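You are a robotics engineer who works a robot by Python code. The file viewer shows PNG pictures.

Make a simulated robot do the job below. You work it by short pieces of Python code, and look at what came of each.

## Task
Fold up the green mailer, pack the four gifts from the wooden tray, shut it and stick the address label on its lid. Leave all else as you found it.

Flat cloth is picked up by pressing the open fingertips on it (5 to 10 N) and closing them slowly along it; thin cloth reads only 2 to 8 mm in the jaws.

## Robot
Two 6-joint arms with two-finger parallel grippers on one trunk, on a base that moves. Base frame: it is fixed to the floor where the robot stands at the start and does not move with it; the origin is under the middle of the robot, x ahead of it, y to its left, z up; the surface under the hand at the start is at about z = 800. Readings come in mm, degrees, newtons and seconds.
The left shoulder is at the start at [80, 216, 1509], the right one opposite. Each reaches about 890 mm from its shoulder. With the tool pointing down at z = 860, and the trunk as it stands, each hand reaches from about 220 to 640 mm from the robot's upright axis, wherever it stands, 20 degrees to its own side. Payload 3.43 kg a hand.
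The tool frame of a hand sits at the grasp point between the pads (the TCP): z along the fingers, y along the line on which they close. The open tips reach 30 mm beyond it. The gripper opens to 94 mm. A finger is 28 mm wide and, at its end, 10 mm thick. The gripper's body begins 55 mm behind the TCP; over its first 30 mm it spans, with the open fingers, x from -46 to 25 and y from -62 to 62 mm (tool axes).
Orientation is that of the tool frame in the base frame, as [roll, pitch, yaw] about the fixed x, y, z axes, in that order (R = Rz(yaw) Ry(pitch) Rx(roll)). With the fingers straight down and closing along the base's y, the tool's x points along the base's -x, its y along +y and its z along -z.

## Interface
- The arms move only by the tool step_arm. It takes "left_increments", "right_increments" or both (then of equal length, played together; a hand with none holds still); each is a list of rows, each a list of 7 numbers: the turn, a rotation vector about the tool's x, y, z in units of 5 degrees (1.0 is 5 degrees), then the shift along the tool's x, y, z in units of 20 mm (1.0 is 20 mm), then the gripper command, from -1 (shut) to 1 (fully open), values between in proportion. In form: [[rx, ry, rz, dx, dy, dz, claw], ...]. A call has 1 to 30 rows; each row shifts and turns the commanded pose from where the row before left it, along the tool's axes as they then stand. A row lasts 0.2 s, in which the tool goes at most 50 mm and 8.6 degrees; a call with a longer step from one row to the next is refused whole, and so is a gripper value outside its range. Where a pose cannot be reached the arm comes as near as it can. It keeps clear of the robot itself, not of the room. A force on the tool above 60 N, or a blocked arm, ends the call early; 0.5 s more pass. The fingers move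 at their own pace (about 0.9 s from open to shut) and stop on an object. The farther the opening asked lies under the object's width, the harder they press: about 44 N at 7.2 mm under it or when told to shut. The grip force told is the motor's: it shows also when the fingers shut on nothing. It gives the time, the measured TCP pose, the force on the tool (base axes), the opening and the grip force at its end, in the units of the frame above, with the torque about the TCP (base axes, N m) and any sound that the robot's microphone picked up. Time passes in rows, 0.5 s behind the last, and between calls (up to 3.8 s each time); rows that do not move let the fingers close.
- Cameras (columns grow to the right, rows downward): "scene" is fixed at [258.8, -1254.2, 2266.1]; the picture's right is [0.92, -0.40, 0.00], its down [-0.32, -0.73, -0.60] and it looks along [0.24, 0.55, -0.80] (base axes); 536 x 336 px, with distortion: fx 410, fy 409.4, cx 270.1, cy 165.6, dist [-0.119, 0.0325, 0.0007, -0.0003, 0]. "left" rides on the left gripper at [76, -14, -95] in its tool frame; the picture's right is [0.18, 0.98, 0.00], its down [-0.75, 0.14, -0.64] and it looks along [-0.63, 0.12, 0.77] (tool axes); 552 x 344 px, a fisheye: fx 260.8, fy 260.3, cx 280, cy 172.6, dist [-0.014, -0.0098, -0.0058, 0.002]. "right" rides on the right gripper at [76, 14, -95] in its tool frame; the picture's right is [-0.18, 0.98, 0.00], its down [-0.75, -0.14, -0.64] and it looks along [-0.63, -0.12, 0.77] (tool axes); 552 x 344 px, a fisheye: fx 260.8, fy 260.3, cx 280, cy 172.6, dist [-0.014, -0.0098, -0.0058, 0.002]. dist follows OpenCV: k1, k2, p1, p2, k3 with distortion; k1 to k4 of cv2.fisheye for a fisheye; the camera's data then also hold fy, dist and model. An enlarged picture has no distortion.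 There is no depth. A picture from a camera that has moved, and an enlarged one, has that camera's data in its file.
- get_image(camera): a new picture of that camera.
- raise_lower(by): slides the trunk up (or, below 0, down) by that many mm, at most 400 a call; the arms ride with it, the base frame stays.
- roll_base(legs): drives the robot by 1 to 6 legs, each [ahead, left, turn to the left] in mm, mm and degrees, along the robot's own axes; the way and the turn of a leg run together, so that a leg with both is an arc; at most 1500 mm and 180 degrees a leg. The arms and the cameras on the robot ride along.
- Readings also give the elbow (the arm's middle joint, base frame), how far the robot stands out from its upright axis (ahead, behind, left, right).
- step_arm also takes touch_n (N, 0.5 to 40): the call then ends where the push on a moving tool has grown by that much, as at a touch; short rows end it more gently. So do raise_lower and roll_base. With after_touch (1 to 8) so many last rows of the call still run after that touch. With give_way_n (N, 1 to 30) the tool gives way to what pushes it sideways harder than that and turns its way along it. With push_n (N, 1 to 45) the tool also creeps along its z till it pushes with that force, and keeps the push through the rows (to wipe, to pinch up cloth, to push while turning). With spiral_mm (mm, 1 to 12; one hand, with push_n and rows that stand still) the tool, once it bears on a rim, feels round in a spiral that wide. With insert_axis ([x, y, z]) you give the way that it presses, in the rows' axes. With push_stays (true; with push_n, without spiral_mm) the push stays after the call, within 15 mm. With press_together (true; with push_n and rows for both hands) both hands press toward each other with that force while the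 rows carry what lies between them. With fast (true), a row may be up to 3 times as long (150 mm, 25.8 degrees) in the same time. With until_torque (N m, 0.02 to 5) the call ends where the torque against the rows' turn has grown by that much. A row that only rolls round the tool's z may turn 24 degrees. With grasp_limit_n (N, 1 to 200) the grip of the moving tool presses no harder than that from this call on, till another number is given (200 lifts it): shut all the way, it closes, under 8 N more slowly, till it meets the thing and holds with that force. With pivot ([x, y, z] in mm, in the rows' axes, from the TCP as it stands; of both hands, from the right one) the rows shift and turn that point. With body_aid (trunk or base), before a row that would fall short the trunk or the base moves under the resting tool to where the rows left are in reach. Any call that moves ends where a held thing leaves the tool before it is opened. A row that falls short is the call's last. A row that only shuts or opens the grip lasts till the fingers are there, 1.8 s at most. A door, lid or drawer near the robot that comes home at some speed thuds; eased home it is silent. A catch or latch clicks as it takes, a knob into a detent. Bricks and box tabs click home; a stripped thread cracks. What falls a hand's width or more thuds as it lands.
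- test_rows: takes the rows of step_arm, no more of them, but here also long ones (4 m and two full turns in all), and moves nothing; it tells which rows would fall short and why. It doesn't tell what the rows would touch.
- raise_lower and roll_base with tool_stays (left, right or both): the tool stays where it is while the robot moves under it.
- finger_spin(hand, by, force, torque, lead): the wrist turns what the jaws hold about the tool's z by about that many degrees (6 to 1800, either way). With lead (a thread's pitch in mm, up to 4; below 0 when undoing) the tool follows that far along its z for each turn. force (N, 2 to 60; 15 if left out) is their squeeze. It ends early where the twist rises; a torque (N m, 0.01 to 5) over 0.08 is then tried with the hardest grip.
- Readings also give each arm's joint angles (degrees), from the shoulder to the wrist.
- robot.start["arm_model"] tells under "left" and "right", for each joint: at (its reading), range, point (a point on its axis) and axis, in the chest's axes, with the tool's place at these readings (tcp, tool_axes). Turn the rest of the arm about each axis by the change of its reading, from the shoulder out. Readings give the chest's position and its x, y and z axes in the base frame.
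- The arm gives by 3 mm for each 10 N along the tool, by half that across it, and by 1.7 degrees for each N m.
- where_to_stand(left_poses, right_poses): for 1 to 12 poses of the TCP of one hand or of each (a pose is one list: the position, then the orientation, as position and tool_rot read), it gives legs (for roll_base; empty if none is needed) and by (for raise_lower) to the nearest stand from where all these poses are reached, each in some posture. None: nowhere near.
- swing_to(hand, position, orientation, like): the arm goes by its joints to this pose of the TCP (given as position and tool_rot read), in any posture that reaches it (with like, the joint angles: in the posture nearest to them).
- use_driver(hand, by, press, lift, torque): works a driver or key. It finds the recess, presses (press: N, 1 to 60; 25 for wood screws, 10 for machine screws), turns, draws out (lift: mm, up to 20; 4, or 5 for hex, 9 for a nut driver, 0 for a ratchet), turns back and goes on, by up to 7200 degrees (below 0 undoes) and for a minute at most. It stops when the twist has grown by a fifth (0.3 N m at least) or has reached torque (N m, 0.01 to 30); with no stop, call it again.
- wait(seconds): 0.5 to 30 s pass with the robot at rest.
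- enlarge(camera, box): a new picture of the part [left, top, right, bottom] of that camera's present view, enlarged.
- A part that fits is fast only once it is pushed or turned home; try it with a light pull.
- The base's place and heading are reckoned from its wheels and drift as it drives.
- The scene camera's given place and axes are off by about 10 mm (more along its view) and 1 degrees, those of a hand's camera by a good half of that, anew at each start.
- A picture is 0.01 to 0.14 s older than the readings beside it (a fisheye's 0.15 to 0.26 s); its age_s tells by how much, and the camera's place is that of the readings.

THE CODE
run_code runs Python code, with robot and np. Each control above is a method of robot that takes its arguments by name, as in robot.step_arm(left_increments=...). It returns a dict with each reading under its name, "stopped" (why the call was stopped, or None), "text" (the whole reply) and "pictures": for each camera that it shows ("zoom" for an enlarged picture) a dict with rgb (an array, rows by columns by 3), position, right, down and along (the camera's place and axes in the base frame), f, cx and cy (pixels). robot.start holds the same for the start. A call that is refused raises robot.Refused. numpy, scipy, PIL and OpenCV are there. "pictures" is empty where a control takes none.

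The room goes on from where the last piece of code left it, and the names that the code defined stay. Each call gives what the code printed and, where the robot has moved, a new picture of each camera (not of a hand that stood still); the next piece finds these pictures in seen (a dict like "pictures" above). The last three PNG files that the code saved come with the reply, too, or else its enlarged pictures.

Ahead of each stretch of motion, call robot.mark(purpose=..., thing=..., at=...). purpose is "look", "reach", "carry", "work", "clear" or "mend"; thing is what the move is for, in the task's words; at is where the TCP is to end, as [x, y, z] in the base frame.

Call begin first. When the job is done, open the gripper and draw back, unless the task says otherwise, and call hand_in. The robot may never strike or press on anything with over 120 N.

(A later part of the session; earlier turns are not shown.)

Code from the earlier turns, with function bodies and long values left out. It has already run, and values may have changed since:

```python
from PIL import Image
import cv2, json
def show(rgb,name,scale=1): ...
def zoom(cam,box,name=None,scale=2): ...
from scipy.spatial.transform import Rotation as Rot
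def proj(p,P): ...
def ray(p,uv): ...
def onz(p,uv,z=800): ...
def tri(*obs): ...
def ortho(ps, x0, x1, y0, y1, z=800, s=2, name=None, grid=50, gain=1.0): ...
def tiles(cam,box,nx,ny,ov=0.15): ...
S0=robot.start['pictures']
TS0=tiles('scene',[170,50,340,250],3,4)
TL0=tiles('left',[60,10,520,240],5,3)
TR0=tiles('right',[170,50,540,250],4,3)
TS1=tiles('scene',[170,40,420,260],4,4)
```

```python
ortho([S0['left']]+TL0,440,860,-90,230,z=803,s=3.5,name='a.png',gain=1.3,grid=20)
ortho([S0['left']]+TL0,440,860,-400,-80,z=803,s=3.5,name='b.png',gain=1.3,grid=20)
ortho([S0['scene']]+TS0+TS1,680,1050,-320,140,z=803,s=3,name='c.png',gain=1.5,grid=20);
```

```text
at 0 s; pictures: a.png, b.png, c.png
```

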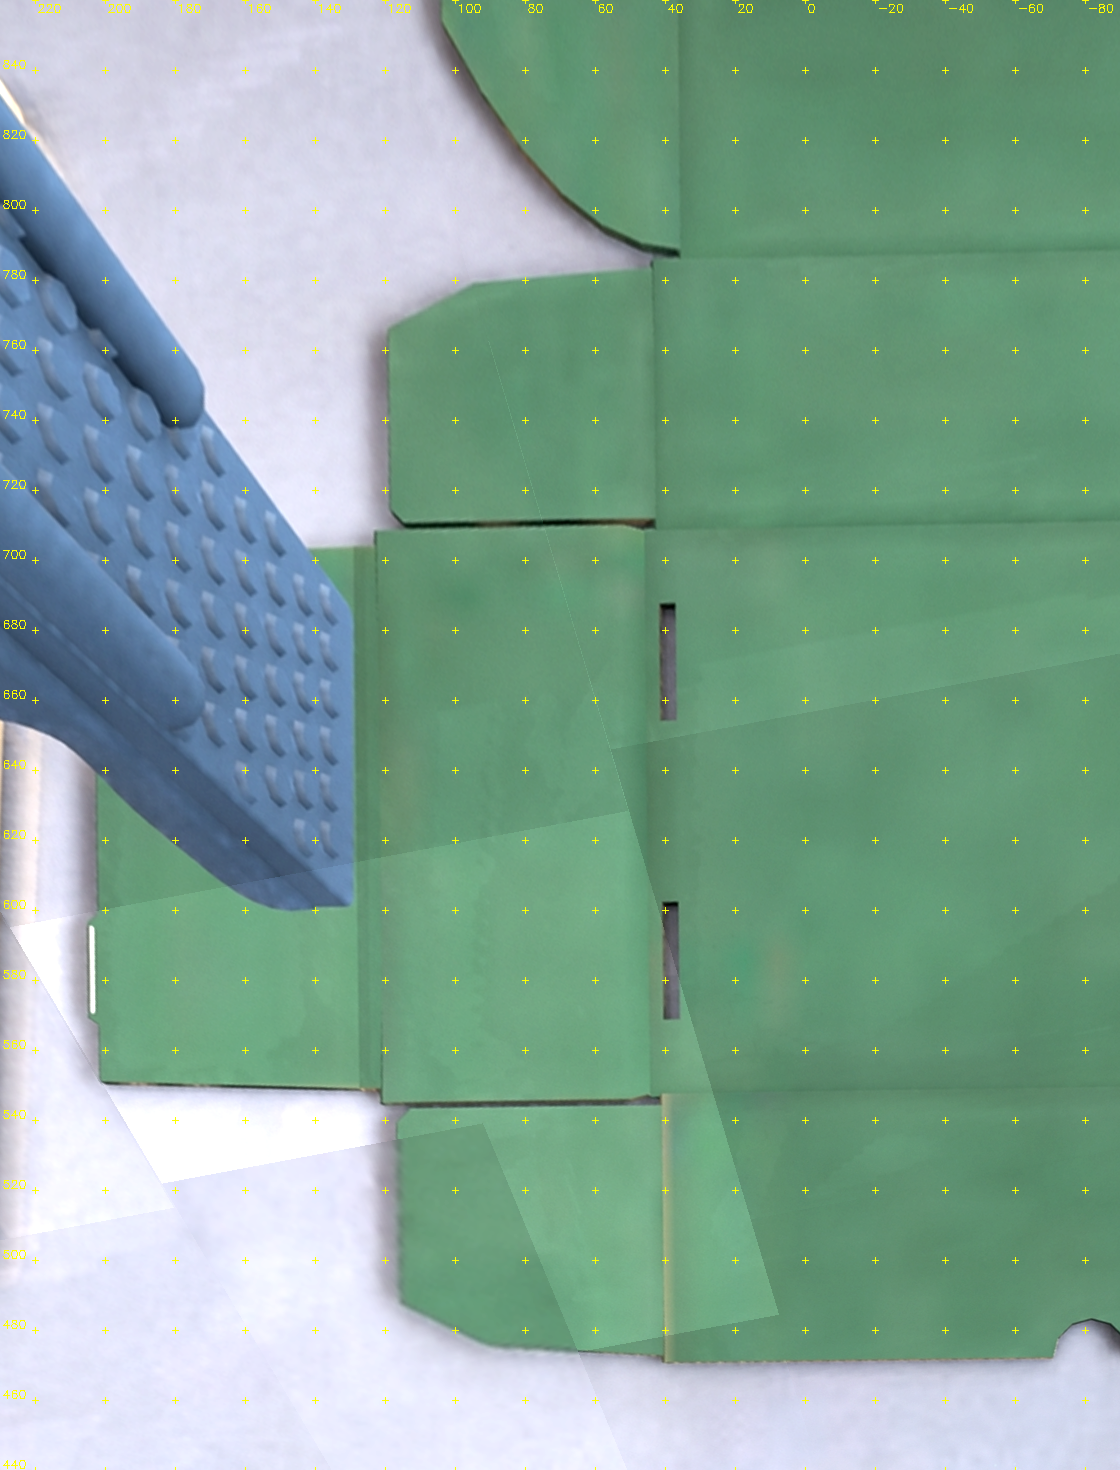

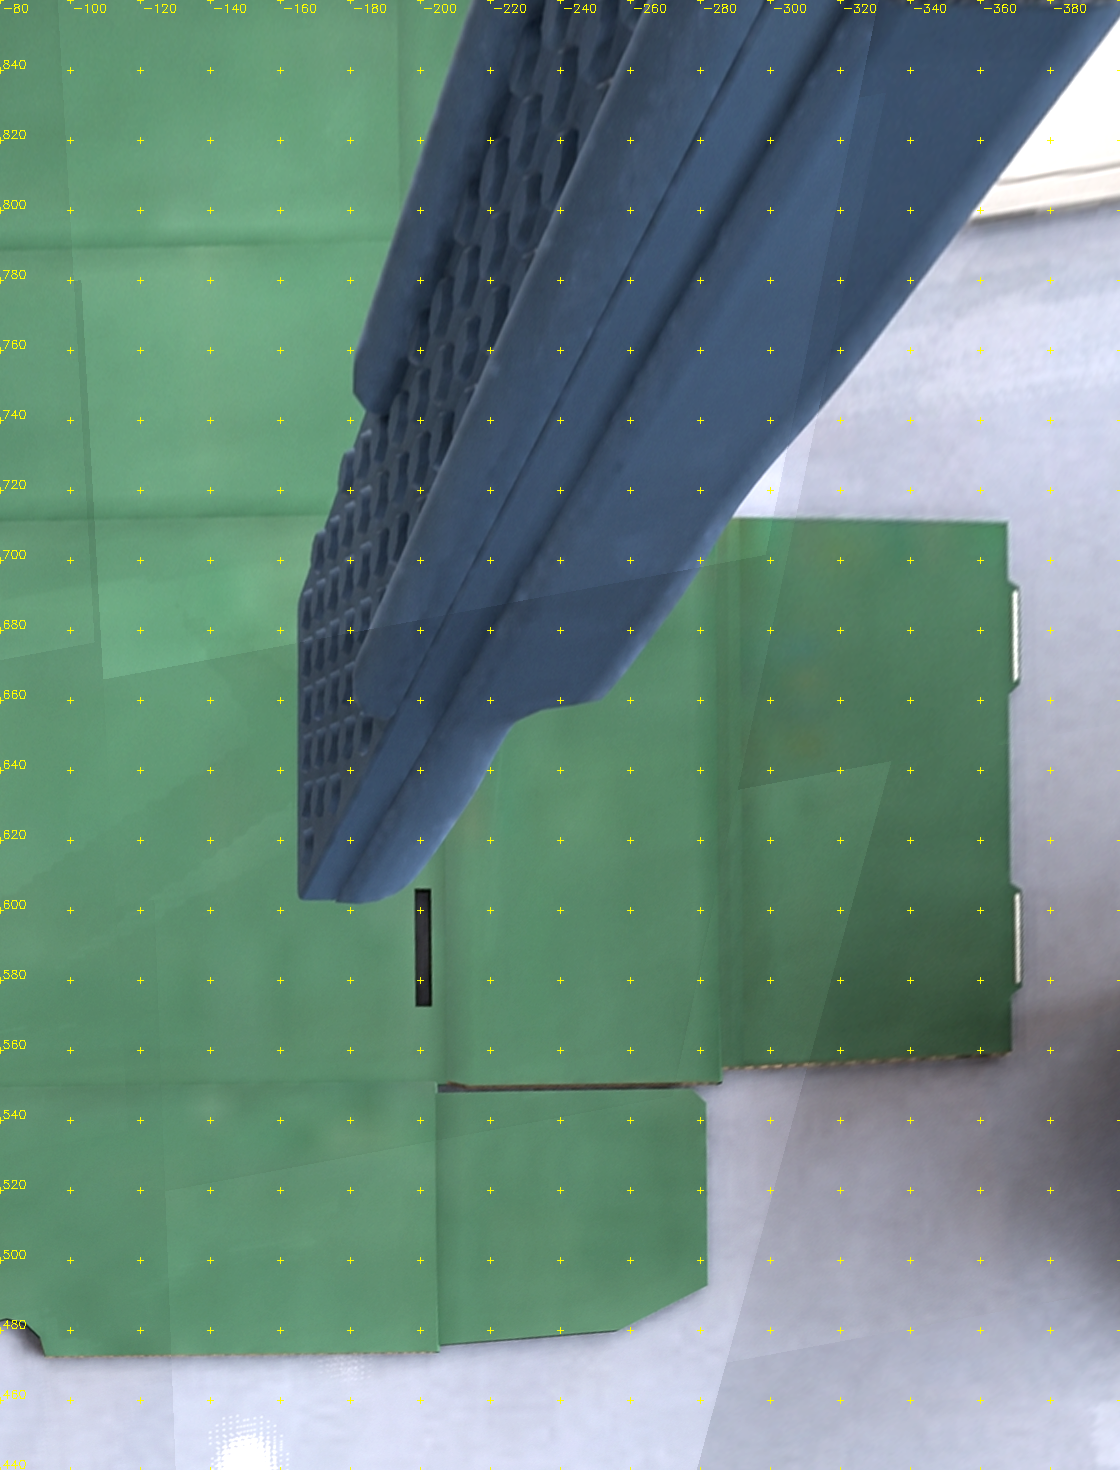

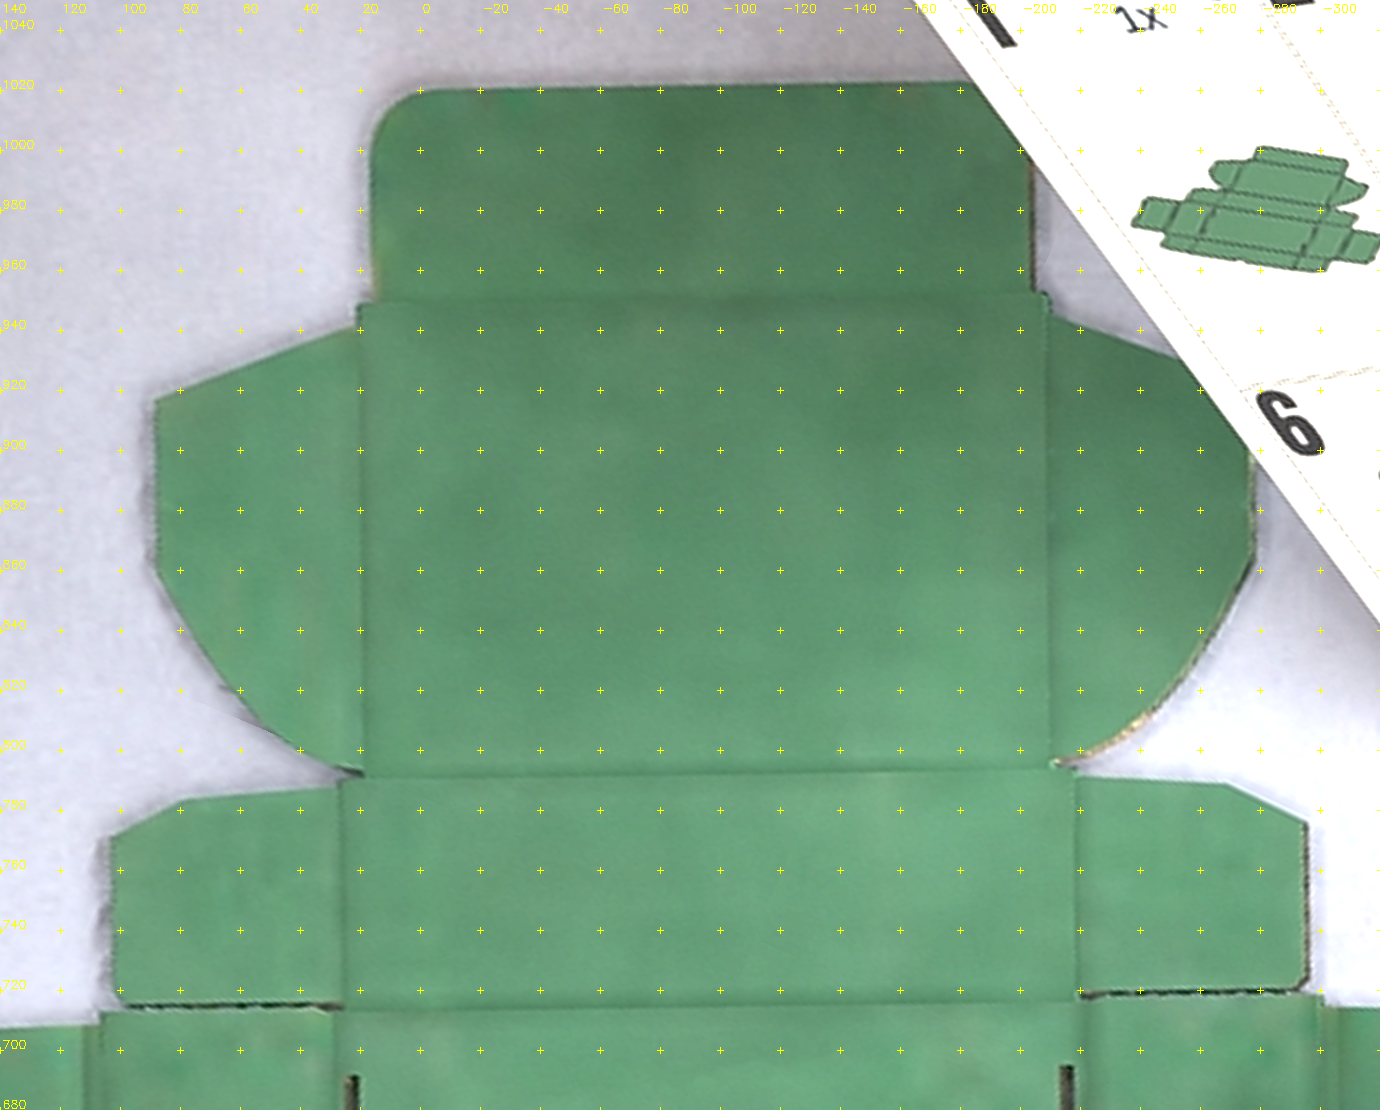

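```python
from scipy.optimize import least_squares
AM=robot.start['arm_model']
def Rv(ax,deg):
    ax=np.asarray(ax,float); return Rot.from_rotvec(ax/np.linalg.norm(ax)*np.radians(deg)).as_matrix()
def Reul(e): return Rot.from_euler('xyz',e,degrees=True).as_matrix()
def eul(R): return Rot.from_matrix(R).as_euler('xyz',degrees=True)
JI=[0,1,3,4,5,6]
def fk(h,q,full=False):
    m=AM[h]; R=np.eye(3); t=np.zeros(3); pts=[]
    for k,i in enumerate(JI):
        a=np.array(m['axis'][i]); p=np.array(m['point'][i]); pts.append(R@p+t)
        Ri=Rv(a,q[k]-m['at'][i]); ti=p-Ri@p
        t=R@ti+t; R=R@Ri
    P=R@np.array(m['tcp'])+t; RR=R@np.array(m['tool_axes']).T
    return (P,RR,pts) if full else (P,RR)
def ik(h,P,R,chest,q0=None):
    m=AM[h]; lo=np.array([m['range'][i][0] for i in JI]); hi=np.array([m['range'][i][1] for i in JI])
    if q0 is None: q0=[m['at'][i] for i in JI]
    q0=np.clip(q0,lo+1e-3,hi-1e-3); Pc=np.asarray(P)-np.asarray(chest)
    def f(q):
        p,r=fk(h,q); return np.r_[p-Pc,200*Rot.from_matrix(r@R.T).as_rotvec()]
    s=least_squares(f,q0,bounds=(lo,hi),xtol=1e-4,ftol=1e-6,max_nfev=40)
    return s.x,float(np.linalg.norm(s.fun)),float(np.min(np.minimum(s.x-lo,hi-s.x)))
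R0=Reul([180,0,180])
print(R0.round(2))
for cz in (1508,1420,1360,1300,1240):
    print('chest',cz)
    for z in (832,930,1030):
        s=''
        for x in range(280,801,40):
            q,e,mg=ik('left',[x,0,z],R0,[0,0,cz]); s+=' %d:%s'%(x,('%2d'%mg if e<1 else '--'))
        print(z,s)
zoom('scene',[0,0,260,300],'a.png');
```

```text
[[-1.  0.  0.]
 [ 0.  1.  0.]
 [ 0.  0. -1.]]
chest 1508
832  280:37 320:38 360:38 400:40 440:42 480:44 520:22 560:-- 600:-- 640:-- 680:-- 720:-- 760:-- 800:--
930  280:20 320:19 360:20 400:21 440:22 480:24 520:28 560:32 600:28 640:-- 680:-- 720:-- 760:-- 800:--
1030  280: 1 320: 1 360: 2 400: 3 440: 4 480: 7 520: 9 560:13 600:18 640:26 680:-- 720:-- 760:-- 800:--
chest 1420
832  280:21 320:21 360:22 400:22 440:24 480:26 520:30 560:35 600:20 640:-- 680:-- 720:-- 760:-- 800:--
930  280: 4 320: 4 360: 4 400: 5 440: 6 480: 9 520:11 560:15 600:20 640:29 680:-- 720:-- 760:-- 800:--
1030  280:-- 320:-- 360:-- 400:-- 440:-- 480:-- 520:-- 560:-- 600: 4 640:10 680:19 720:-- 760:-- 800:--
chest 1360
832  280:11 320:10 360:11 400:12 440:13 480:15 520:18 560:22 600:28 640:19 680:-- 720:-- 760:-- 800:--
930  280:-- 320:-- 360:-- 400:-- 440:-- 480:-- 520: 2 560: 5 600:10 640:17 680:27 720:-- 760:-- 800:--
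1030  280:-- 320:-- 360:-- 400:-- 440:-- 480:-- 520:-- 560:-- 600:-- 640: 1 680:10 720:-- 760:-- 800:--
chest 1300
832  280: 0 320: 0 360: 0 400: 1 440: 3 480: 5 520: 8 560:12 600:16 640:24 680:-- 720:-- 760:-- 800:--
930  280:-- 320:-- 360:-- 400:-- 440:-- 480:-- 520:-- 560:-- 600: 1 640: 7 680:16 720:-- 760:-- 800:--
1030  280:-- 320:-- 360:-- 400:-- 440:-- 480:-- 520:-- 560:-- 600:-- 640:-- 680: 2 720:16 760:-- 800:--
chest 1240
832  280:-- 320:-- 360:-- 400:-- 440:-- 480:-- 520:-- 560: 2 600: 7 640:13 680:23 720:-- 760:-- 800:--
930  280:-- 320:-- 360:-- 400:-- 440:-- 480:-- 520:-- 560:-- 600:-- 640:-- 680: 7 720:13 760:-- 800:--
1030  280:-- 320:-- 360:-- 400:-- 440:-- 480:-- 520:-- 560:-- 600:-- 640:-- 680:-- 720: 9 760:-- 800:--
at 0 s; pictures: a.png
```

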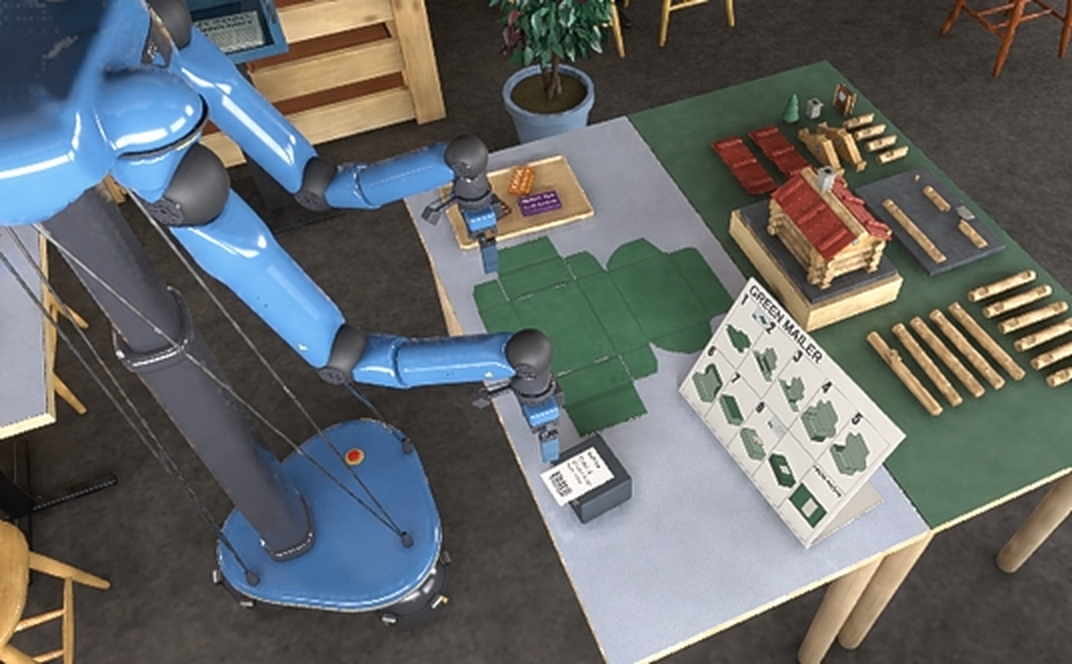

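```python
def patch(ps,x,y,z=803,r=14,s=6):
    # best-resolution picture that holds the whole patch
    best=None
    for p in ps:
        c=proj(p,np.array([[x+a,y+b,z] for a in(-r,r) for b in(-r,r)],float)); h,w=p['rgb'].shape[:2]
        if (c[:,0]>1).all() and (c[:,0]<w-2).all() and (c[:,1]>1).all() and (c[:,1]<h-2).all():
            sc=np.linalg.norm(c[0]-c[3])
            if best is None or sc>best[0]: best=(sc,p)
    if best is None: return np.zeros((2*r*s,2*r*s,3),np.uint8)
    return ortho(best[1],x-r,x+r,y-r,y+r,z=z,s=s,grid=0)
F={'slotLB':(671,39.3),'slotLF':(585.5,38.3),'slotRF':(589.3,-201),'earLB':(766,119),'earLF':(488,115.5),'earRF':(493,-282),'inRB':(711,-368),'inRF':(559,-369),'notch':(480,-82),'fwL':(471,40),'fwR':(474,-205.3),'dustroot':(787.5,40),'ridgeLB':(708,122),'dustL':(857,103)}
V0={'left':[S0['left']]+TL0,'scene':[S0['scene']]+TS0,'right':[S0['right']]+TR0}
off={'left':(0,0),'scene':(3,-14),'right':(16,11)}
rows=[]
for c in V0:
    rows.append(np.hstack([cv2.copyMakeBorder(patch(V0[c],x+off[c][0],y+off[c][1],r=20,s=5),1,1,1,1,0) for n,(x,y) in F.items()]))
im=np.vstack(rows); w=im.shape[1]//2
Image.fromarray(np.clip(np.vstack([im[:,:w],im[:,w:2*w]])*1.3,0,255).astype(np.uint8)).save('a.png')
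zoom('left',[15,20,170,160],'b.png');
```

```text
at 0 s; pictures: a.png, b.png
```

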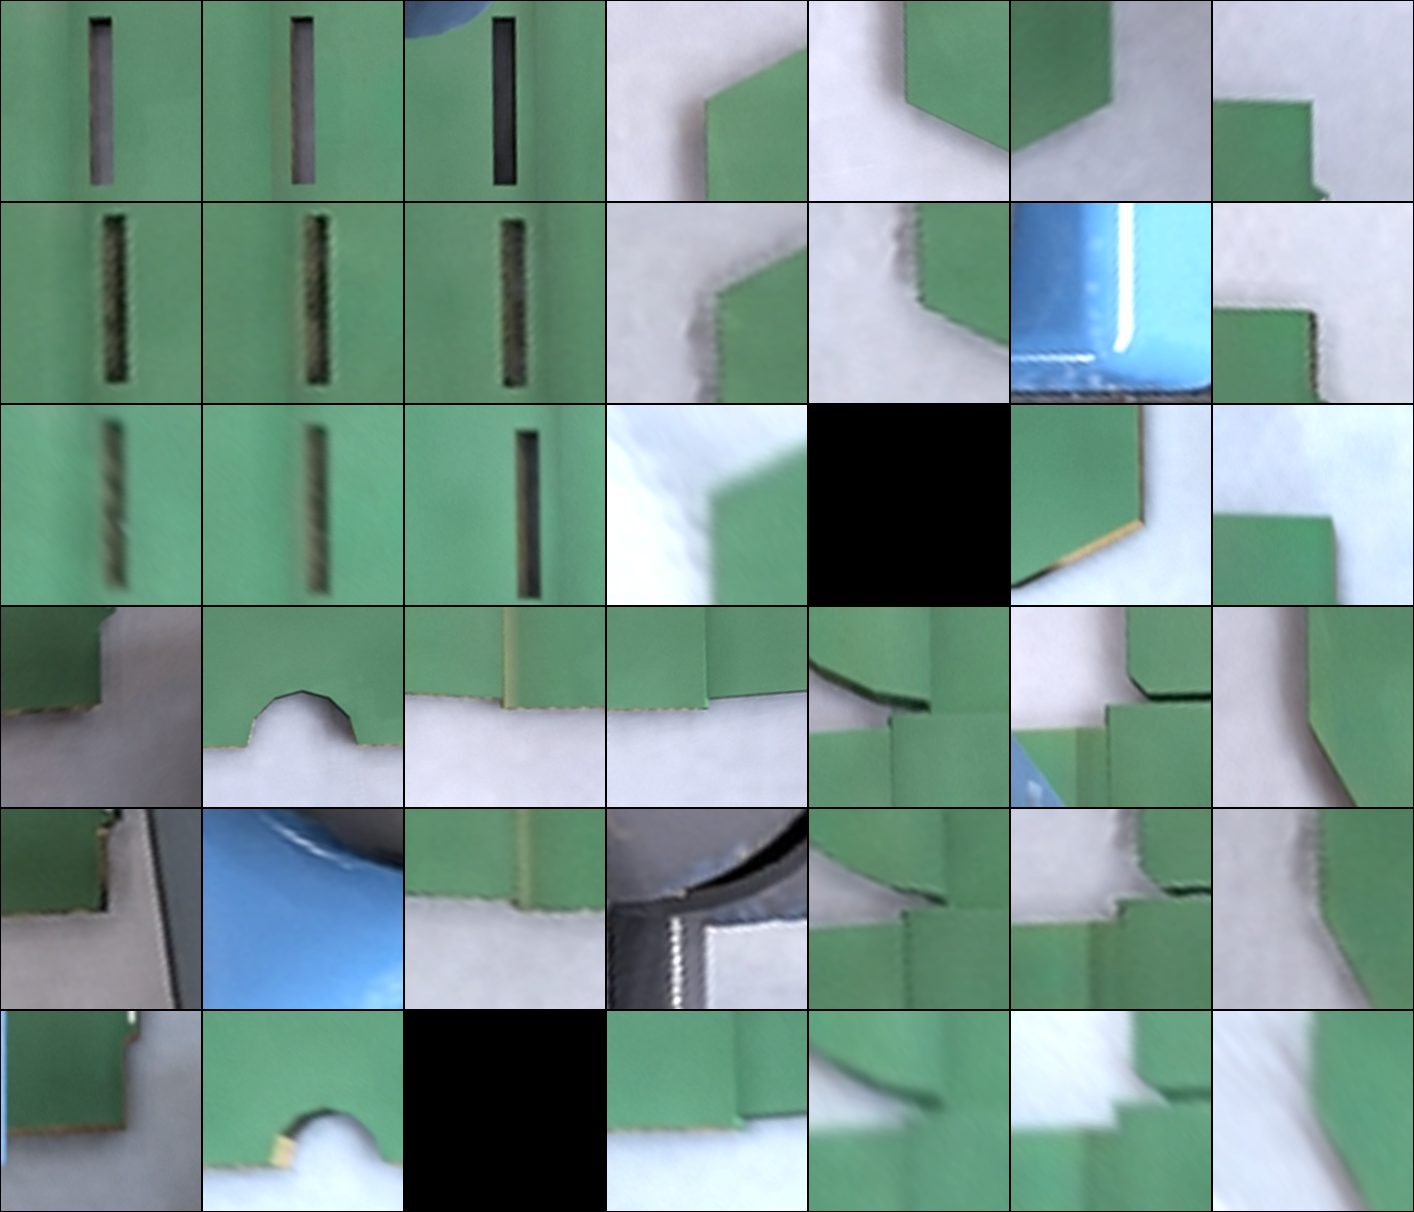

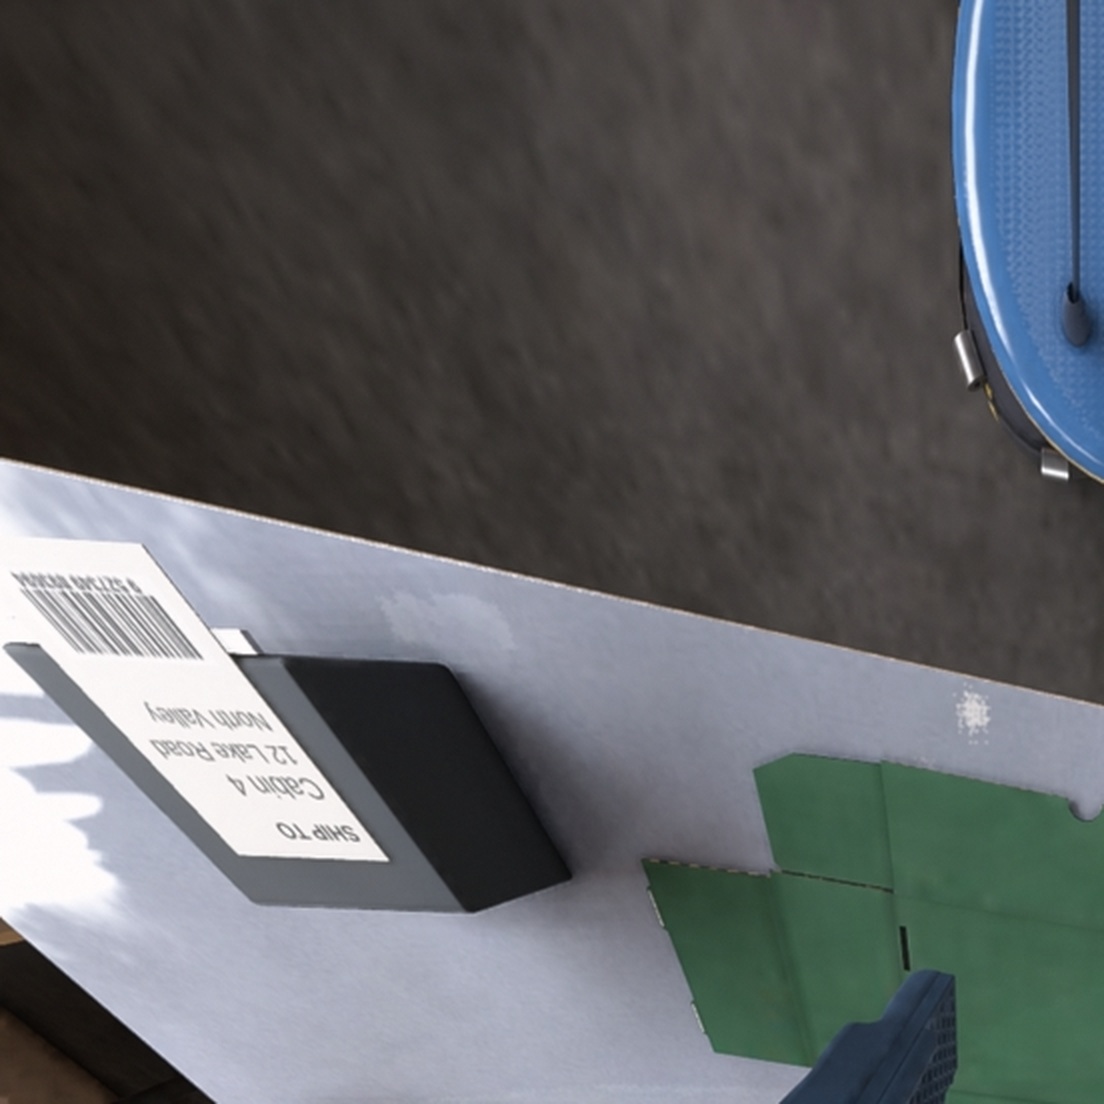

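```python
picks={'left':{'slotLB':(101,101),'slotLF':(101,101),'slotRF':(100,101),'earLB':(100,101),'earLF':(98,101),'earRF':(102,101),'inRB':(99,102),'inRF':(100,99),'notch':(100,85),'fwL':(99,101),'fwR':(101,102),'dustroot':(82,108),'ridgeLB':(97,100)},
'scene':{'slotLB':(116,96),'slotLF':(114,97),'slotRF':(109,100),'earLB':(112,93),'earLF':(112,98),'inRB':(98,108),'inRF':(101,102),'fwL':(111,101),'dustroot':(95,103),'ridgeLB':(107,92)},
'right':{'slotLB':(114,101),'slotLF':(113,106),'slotRF':(123,110),'earLB':(105,91),'earRF':(129,116),'inRB':(119,113),'inRF':(124,115),'notch':(126,97),'fwR':(134,116),'ridgeLB':(107,94)}}
def camRM(p): return np.array([p['right'],p['down'],p['along']],float).T
OBS=[]  # cam, epoch, campos, camR, dir in cam frame, point name
def addobs(cam,ep,p,P,name):
    o=np.array(p['position'],float); Rm=camRM(p); d=np.linalg.solve(Rm,np.asarray(P,float)-o); OBS.append((cam,ep,o,Rm,d/np.linalg.norm(d),name))
for c in picks:
    for n,(u,v) in picks[c].items():
        x=F[n][0]+off[c][0]-(v-101)/5; y=F[n][1]+off[c][1]-(u-101)/5
        addobs(c,0,S0[c],[x,y,803],n)
zl=zoom('left',[15,20,170,160]); zs=zoom('scene',[0,0,260,300])
print('anchor',tri((zl,(1076/2,325/2)),(zs,(406/2,540/2))))
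# stay: plane through left camera and the stay, cut with scene rays
o1,d1=ray(zl,(1074/2,290/2)); _,d2=ray(zl,(1073/2,5/2)); n=np.cross(d1,d2)
for uv in [(300,455),(150,337),(20,237)]:
    o,d=ray(zs,(uv[0]/2,uv[1]/2)); print((o+d*((o1-o)@n)/(d@n)).round())
# finger tips in the hand cameras
zs_=[]
for c in ('left','right'):
    P=np.array(robot.start[c+'_position']); R=Reul(robot.start[c+'_tool_rot'])
    zs_.append(np.hstack([patch(V0[c],P[0],P[1]+s*47,z=P[2]-30,r=25,s=10) for s in (1,-1)]))
Image.fromarray(np.clip(np.vstack(zs_)*1.3,0,255).astype(np.uint8)).save('a.png')
```

```text
anchor (array([ 147.7469852 , -170.38768361,  258.67696473]), [0.2, 0.2])
[  20. -149.  732.]
[-100. -128. 1161.]
[-172. -116. 1410.]
at 0 s; pictures: a.png
```

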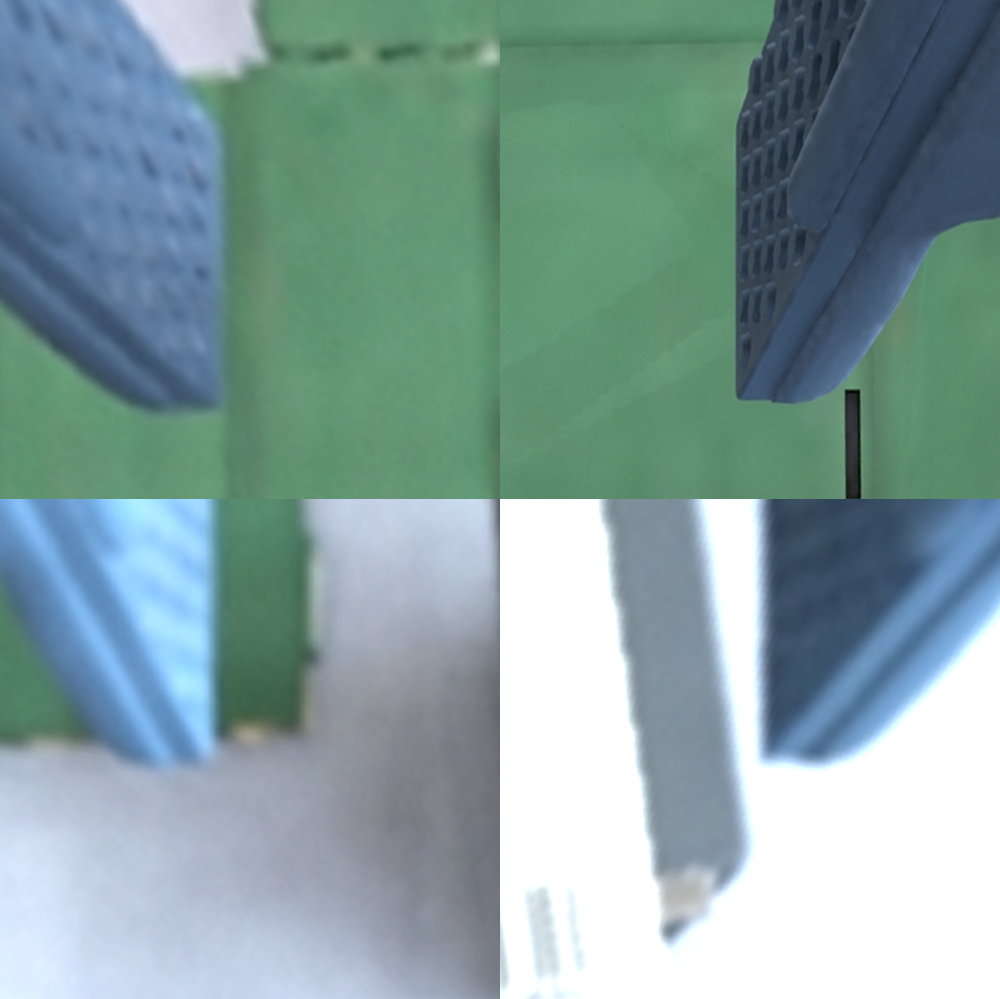

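```python
FOBS=[]
for c,pk in (('left',[(219,406),(237,399)]),('right',[(216,262),(262,260)])):
    P=np.array(robot.start[c+'_position']); R=Reul(robot.start[c+'_tool_rot']); p=S0[c]
    for s,(u,v) in zip((1,-1),pk):
        X=np.array([P[0]-(v-250)/10,P[1]+s*47-(u-250)/10,P[2]-30]); d=np.linalg.solve(camRM(p),X-p['position'])
        FOBS.append((c,np.array(p['position']),camRM(p),d/np.linalg.norm(d),P,R,s))
CAL={c:np.zeros(6) for c in ('left','right','scene')}
EP={}
def bundle(ztab=None,ref=0,flat=lambda n:not n.startswith('#'),verbose=True):
    names=sorted({o[5] for o in OBS}); eps=sorted({o[1] for o in OBS}-{ref})
    X0=[]
    for n in names:
        ob=[o for o in OBS if o[5]==n]; o=ob[0]; d=o[3]@o[4]; X0.append(o[2]+d*(803-o[2][2])/d[2])
    cams=['left','right','scene']
    def un(v):
        return {c:v[6*i:6*i+6] for i,c in enumerate(cams)},v[18],v[19],{e:v[20+3*i:23+3*i] for i,e in enumerate(eps)},v[20+3*len(eps):].reshape(-1,3)
    def res(v):
        C,zt,g,E,X=un(v); r=[]
        for c in cams:
            r+=list(C[c][:3]/(12 if c=='scene' else 7))+list(C[c][3:]/(1. if c=='scene' else .6))
        r+=[(zt-802.5)/5 if ztab is None else (zt-ztab)/0.3,g/0.7]
        for e in eps: r+=list(E[e]/[4,4,.4])
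        for i,n in enumerate(names): r.append((X[i,2]-zt)/(0.2 if flat(n) else 500))
        RC={c:Rot.from_rotvec(np.radians(C[c][3:])).as_matrix() for c in cams}
        for c,e,o,Rm,d,n in OBS:
            P=X[names.index(n)]
            if e!=ref and c!='scene': P=Rv([0,0,1],E[e][2])@(P-[630,-80,0])+[630+E[e][0],-80+E[e][1],0]
            q=RC[c].T@(np.linalg.solve(Rm,P-o)-C[c][:3]); r+=list((q-d*(q@d))/0.5)
        for c,o,Rm,d,P,R,s in FOBS:
            Q=P+R@[14,s*(47+g),30]; q=RC[c].T@(np.linalg.solve(Rm,Q-o)-C[c][:3]); r+=list((q-d*(q@d))/0.4)
        return np.array(r)
    s=least_squares(res,np.r_[np.zeros(18),802.5,0,np.zeros(3*len(eps)),np.ravel(X0)],loss='soft_l1')
    C,zt,g,E,X=un(s.x); CAL.update(C); EP.update(E)
    if verbose:
        print('rms',np.sqrt(np.mean(s.fun**2)).round(2),'max',np.abs(s.fun).max().round(1),'ztop',zt.round(1),'g',g.round(1),{e:E[e].round(2) for e in E})
        for c in cams: print(c,C[c].round(2))
    return dict(zip(names,X))
def fix(p,cam):
    q=dict(p); Rm=camRM(p); c=CAL[cam]; R2=Rm@Rot.from_rotvec(np.radians(c[3:])).as_matrix()
    q['position']=np.array(p['position'])+Rm@c[:3]; q['right'],q['down'],q['along']=R2.T; q['cam']=cam; q['raw']=p
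    return q
PT=bundle()
for n in PT: print(n,PT[n].round(1))
```

```text
rms 0.3 max 1.7 ztop 801.0 g 0.1 {}
left [-4.03  0.19  3.17  0.1   0.53  0.36]
right [-3.56 -9.98 -1.75  0.23  0.03 -0.04]
scene [-5.13 -4.   20.15  0.22 -0.15  0.08]
dustroot [786.9  44.6 801. ]
earLB [767.5 120.2 801. ]
earLF [489.6 117.2 801. ]
earRF [ 494.  -279.9  801. ]
fwL [472.3  41.3 801. ]
fwR [ 475.2 -204.4  801. ]
inRB [ 709.2 -363.2  801. ]
inRF [ 559.5 -364.9  801. ]
notch [484.7 -81.2 801. ]
ridgeLB [710.  123.9 801. ]
slotLB [672.2  40.  801. ]
slotLF [586.9  39.2 801. ]
slotRF [ 589.9 -199.   801. ]
at 0 s; pictures: none, as the robot has not moved
```

```python
X_,Y_,Z_=np.eye(3)
BOX={'c':np.array([631,-79.7,801.0]),'yaw':0.7}
def BR(): return Rv(Z_,BOX['yaw'])
def W(u,v,n=0): return BOX['c']+BR()@np.array([u,v,n],float)
def toB(P): return BR().T@(np.asarray(P,float)-BOX['c'])
def pose(Rb,pb,tp=(0,0,30)):
    R=BR()@Rb; return (W(*pb)-R@np.asarray(tp,float),R)
def lidpose(th,r,v,n,tilt,tp=(0,47,30),yaw=0):
    Rl=Rv(Y_,-th); return pose(Rl@Rv(Z_,yaw)@Rv(X_,-tilt)@R0,np.array([80.5,0,0])+Rl@[r,v,n],tp)
KEY={'edge':('left',lidpose(0,162,183,-2,6)),'ramp':('left',lidpose(12,162,160,-14,60)),'th45':('left',lidpose(45,162,160,-14,60)),'th90':('left',lidpose(90,162,160,-14,60)),'th120':('left',lidpose(120,162,160,-14,60)),
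'hold':('right',pose(Rv(Y_,-30)@R0,(0,-30,0))),'fedge':('left',pose(Rv(Z_,-90)@R0,(-157,70,-2),(0,-47,30))),'fhigh':('left',pose(Rv(Z_,-90)@R0,(-157,70,90),(0,-47,30))),
'sideL':('left',pose(R0,(0,284,-2),(0,47,30))),'sideLhi':('left',pose(R0,(0,140,150),(0,47,30))),'gift':('left',(np.array([730,400,840.]),R0)),'gifthi':('left',(np.array([650,200,960.]),R0))}
for bx in (230,260,290):
  for cz in (1440,1390,1340):
    s=''
    for k,(h,(P,R)) in KEY.items():
        best=None
        for q0 in (None,[20,10,90,60,-60,0],[0,10,90,-60,-60,0]):
            q,e,mg=ik(h,P,R,[bx,-80,cz],q0)
            if e<1: best=mg; break
        s+=' %s:%s'%(k,'--' if best is None else int(best))
    print(bx,cz,s)
```

```text
230 1440  edge:-- ramp:-- th45:33 th90:29 th120:12 hold:52 fedge:26 fhigh:10 sideL:25 sideLhi:-- gift:33 gifthi:2
230 1390  edge:36 ramp:20 th45:29 th90:29 th120:14 hold:41 fedge:17 fhigh:0 sideL:16 sideLhi:-- gift:23 gifthi:--
230 1340  edge:25 ramp:24 th45:26 th90:29 th120:16 hold:33 fedge:8 fhigh:-- sideL:7 sideLhi:-- gift:14 gifthi:--
260 1440  edge:34 ramp:-- th45:31 th90:26 th120:8 hold:49 fedge:27 fhigh:11 sideL:26 sideLhi:-- gift:30 gifthi:2
260 1390  edge:30 ramp:26 th45:28 th90:26 th120:10 hold:39 fedge:18 fhigh:1 sideL:17 sideLhi:-- gift:20 gifthi:--
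260 1340  edge:20 ramp:20 th45:24 th90:26 th120:11 hold:30 fedge:9 fhigh:-- sideL:8 sideLhi:-- gift:12 gifthi:--
290 1440  edge:36 ramp:30 th45:29 th90:23 th120:3 hold:46 fedge:28 fhigh:12 sideL:26 sideLhi:-- gift:28 gifthi:2
290 1390  edge:26 ramp:23 th45:26 th90:23 th120:4 hold:36 fedge:19 fhigh:2 sideL:17 sideLhi:-- gift:19 gifthi:--
290 1340  edge:17 ramp:18 th45:23 th90:23 th120:6 hold:27 fedge:10 fhigh:-- sideL:8 sideLhi:-- gift:10 gifthi:--
at 0 s; pictures: none, as the robot has not moved
```

```python
ST={}; CMD={}; GR={'left':1.0,'right':1.0}
def upd(r,pr=True):
    ST.update({k:v for k,v in r.items() if k not in('pictures','text')})
    if pr:
        print('t',r.get('time_s'),'stopped:',r.get('stopped'))
        skip=('left_elbow','right_elbow','stands out','chest axes','time_s','trunk travel')
        print(' | '.join(l for l in r['text'].split('\n') if not l.startswith(skip)))
    return r
def meas(h): return np.array(ST[h+'_position'],float),Reul(ST[h+'_tool_rot'])
def sync(h): CMD[h]=meas(h)
robot.mark(purpose='reach',thing='green mailer',at=[761,-130,1005])
r=upd(robot.roll_base(legs=[[270,-78,0]]))
r=upd(robot.raise_lower(by=-85))
sync('left'); sync('right')
```

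```text
t 3.3 stopped: None
left_position: [754.9, -126.9, 1093.3] | left_tool_rot: [-179.8, 0.1, 179.7] | left_force: [-0.7, 0.4, 0.1] | left_wrist_torque: [0.01, 0.01, -0.03] | left_opening: 94.1 | left_grasp_force: 0.2 | left_joint angles: [-32.9, 25.0, 0.0, 90.2, 0.0, -115.1, 32.9] | right_position: [720.6, -520.5, 1016.2] | right_tool_rot: [180.0, 0.1, 179.6] | right_force: [0.1, 0.0, 0.6] | right_wrist_torque: [0.01, 0.02, 0.03] | right_opening: 93.9 | right_grasp_force: 0.1 | right_joint angles: [31.1, 14.4, 0.0, 91.9, 0.0, -106.4, -31.1] | robot x, y, heading: [264.9, -74.1, -0.4] | chest position: [264.1, -74.3, 1508.6]
t 4.9 stopped: None
left_position: [756.3, -127.1, 1007.9] | left_tool_rot: [-179.8, 0.1, 179.7] | left_force: [0.6, -0.5, 0.5] | left_wrist_torque: [-0.02, -0.02, 0.01] | left_opening: 94.1 | left_grasp_force: 0.1 | left_joint angles: [-32.9, 25.0, 0.0, 90.3, 0.0, -115.2, 32.9] | right_position: [721.5, -521.5, 930.3] | right_tool_rot: [180.0, 0.1, 179.6] | right_force: [0.2, -0.4, 0.1] | right_wrist_torque: [0.0, -0.01, -0.02] | right_opening: 93.9 | right_grasp_force: 0.0 | right_joint angles: [31.1, 14.5, 0.0, 92.0, 0.0, -106.4, -31.1] | robot x, y, heading: [265.0, -74.2, -0.4] | chest position: [267.4, -74.5, 1423.3]
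at 5 s; pictures: scene, right, left
```

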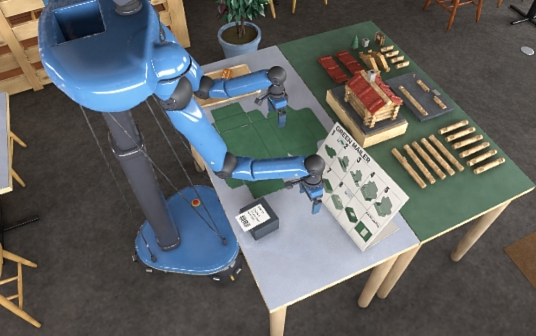

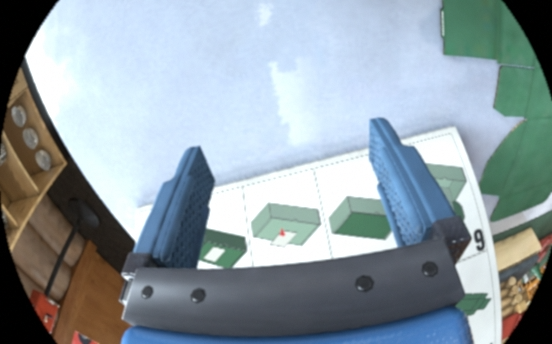

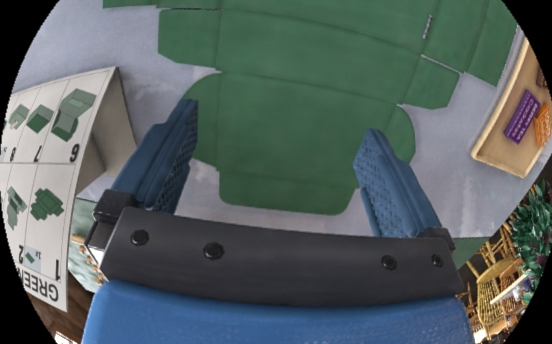

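```python
def grab(cam): return fix(robot.get_image(camera=cam)['pictures'][cam],cam)
def zf(cam,box): return fix(zoom(cam,box),cam)
def zat(cam,P,half=45,base=None):
    p=base or grab(cam); u,v=proj(p,P); Wd,H=(536,336) if cam=='scene' else (552,344)
    return zf(cam,[int(max(0,u-half)),int(max(0,v-half)),int(min(Wd,u+half)),int(min(H,v+half))])
# blank model: panel = (parent, hinge point, hinge axis, outline) in flat coordinates
PAN={'floor':(None,None,None,[(-80.5,-124.5),(80.5,-124.5),(80.5,124.5),(-80.5,124.5)]),
'front':('floor',(-80.5,0),(0,1),[(-80.5,-122.8),(-157.2,-122.8),(-157.2,122.8),(-80.5,122.8)]),
'back':('floor',(80.5,0),(0,-1),[(80.5,-122.8),(157.5,-122.8),(157.5,122.8),(80.5,122.8)]),
'lid':('back',(157.5,0),(0,-1),[(157.5,-115),(316,-115),(316,115),(157.5,115)]),
'tuck':('lid',(316,0),(0,-1),[(316,-110),(372,-110),(383,-105),(387,-95),(387,95),(383,105),(372,110),(316,110)])}
for s,t in((1,'L'),(-1,'R')):
    m=lambda L:[(u,s*v) for u,v in L]
    PAN['earF'+t]=('front',(0,s*122.8),(s,0),m([(-83,122.8),(-155,122.8),(-151.5,174),(-139,198.5),(-87,198.5),(-83,195)]))
    PAN['earB'+t]=('back',(0,s*122.8),(s,0),m([(83,122.8),(155,122.8),(151.5,174),(139,198.5),(87,198.5),(83,195)]))
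    PAN['out'+t]=('floor',(0,s*124.5),(s,0),m([(-81.5,124.5),(81.5,124.5),(81.5,202.8),(-81.5,202.8)]))
    PAN['ridge'+t]=('out'+t,(0,s*202.8),(s,0),m([(-77.5,202.8),(77.5,202.8),(77.5,209),(-77.5,209)]))
    PAN['in'+t]=('ridge'+t,(0,s*209),(s,0),m([(-77.5,209),(77.5,209),(75,284.5),(-75,284.5)]))
    PAN['dust'+t]=('lid',(0,s*115),(s,0),m([(160,115),(309,115),(284,183),(228,183),(200,166),(177,147),(165,130)]))
ANG={k:0. for k in PAN}
def ptf(k,A):
    par,h,ax,_=PAN[k]
    if par is None: return np.eye(3),np.zeros(3)
    R,t=ptf(par,A); Ri=Rv([ax[0],ax[1],0],A.get(k,ANG[k])); h=np.array([h[0],h[1],0.]); return R@Ri,R@(h-Ri@h)+t
def ppt(k,u,v,n=0,A={}):
    R,t=ptf(k,A); return W(*(R@[u,v,n]+t))
def outline(k,A={}): return np.array([ppt(k,u,v,0,A) for u,v in PAN[k][3]])
def draw(p,name=None,A={},scale=2,keys=None,extra=[],gain=1.2):
    im=cv2.resize(np.clip(p['rgb']*gain,0,255).astype(np.uint8),None,fx=scale,fy=scale,interpolation=cv2.INTER_CUBIC)
    def line(P,col,closed=True):
        for a,b in zip(P,np.roll(P,-1,0)) if closed else zip(P[:-1],P[1:]):
            uv=(proj(p,np.linspace(a,b,12))+.5)*scale-.5
            if (np.abs(uv)<5e3).all(): cv2.polylines(im,[np.round(uv*16).astype(np.int32)],False,col,1,cv2.LINE_AA,4)
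    for k in (PAN if keys is None else keys): line(outline(k,A),(255,60,60))
    for e in extra: line(np.array(e),(255,255,0))
    if name: Image.fromarray(im).save(name)
    return im
L1=grab('left'); R1=grab('right')
TL1=[fix(p,'left') for p in tiles('left',[100,0,520,230],5,3)]
TR1=[fix(p,'right') for p in tiles('right',[420,0,540,200],1,3)]
draw(L1,'a.png',scale=2.5); draw(R1,'b.png',scale=2.5)
F1={'slotLB':(672.2,40),'earLB':(767.5,120.2),'dustroot':(786.9,44.6),'ridgeLB':(710,123.9),'inRB':(709.2,-363.2),'earRB':tuple(W(139,-198.5)[:2]),'dustL':tuple(W(228,183)[:2]),'dustL2':tuple(W(284,183)[:2])}
rows=[np.hstack([cv2.copyMakeBorder(patch(V,x,y,z=801,r=15,s=6),1,1,1,1,0) for x,y in F1.values()]) for V in([L1]+TL1,[R1]+TR1,[fix(p,'scene') for p in TS0])]
Image.fromarray(np.clip(np.vstack(rows)*1.3,0,255).astype(np.uint8)).save('c.png')
```

```text
Traceback (most recent call last):
  File "code13", line 45, in <module>
    Image.fromarray(np.clip(np.vstack(rows)*1.3,0,255).astype(np.uint8)).save('c.png')
                            ~~~~~~~~~^^^^^^
ValueError: all the input array dimensions except for the concatenation axis must match exactly, but along dimension 1, the array at index 0 has size 1455 and the array at index 1 has size 1456
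at 5 s; pictures: a.png, b.png
```

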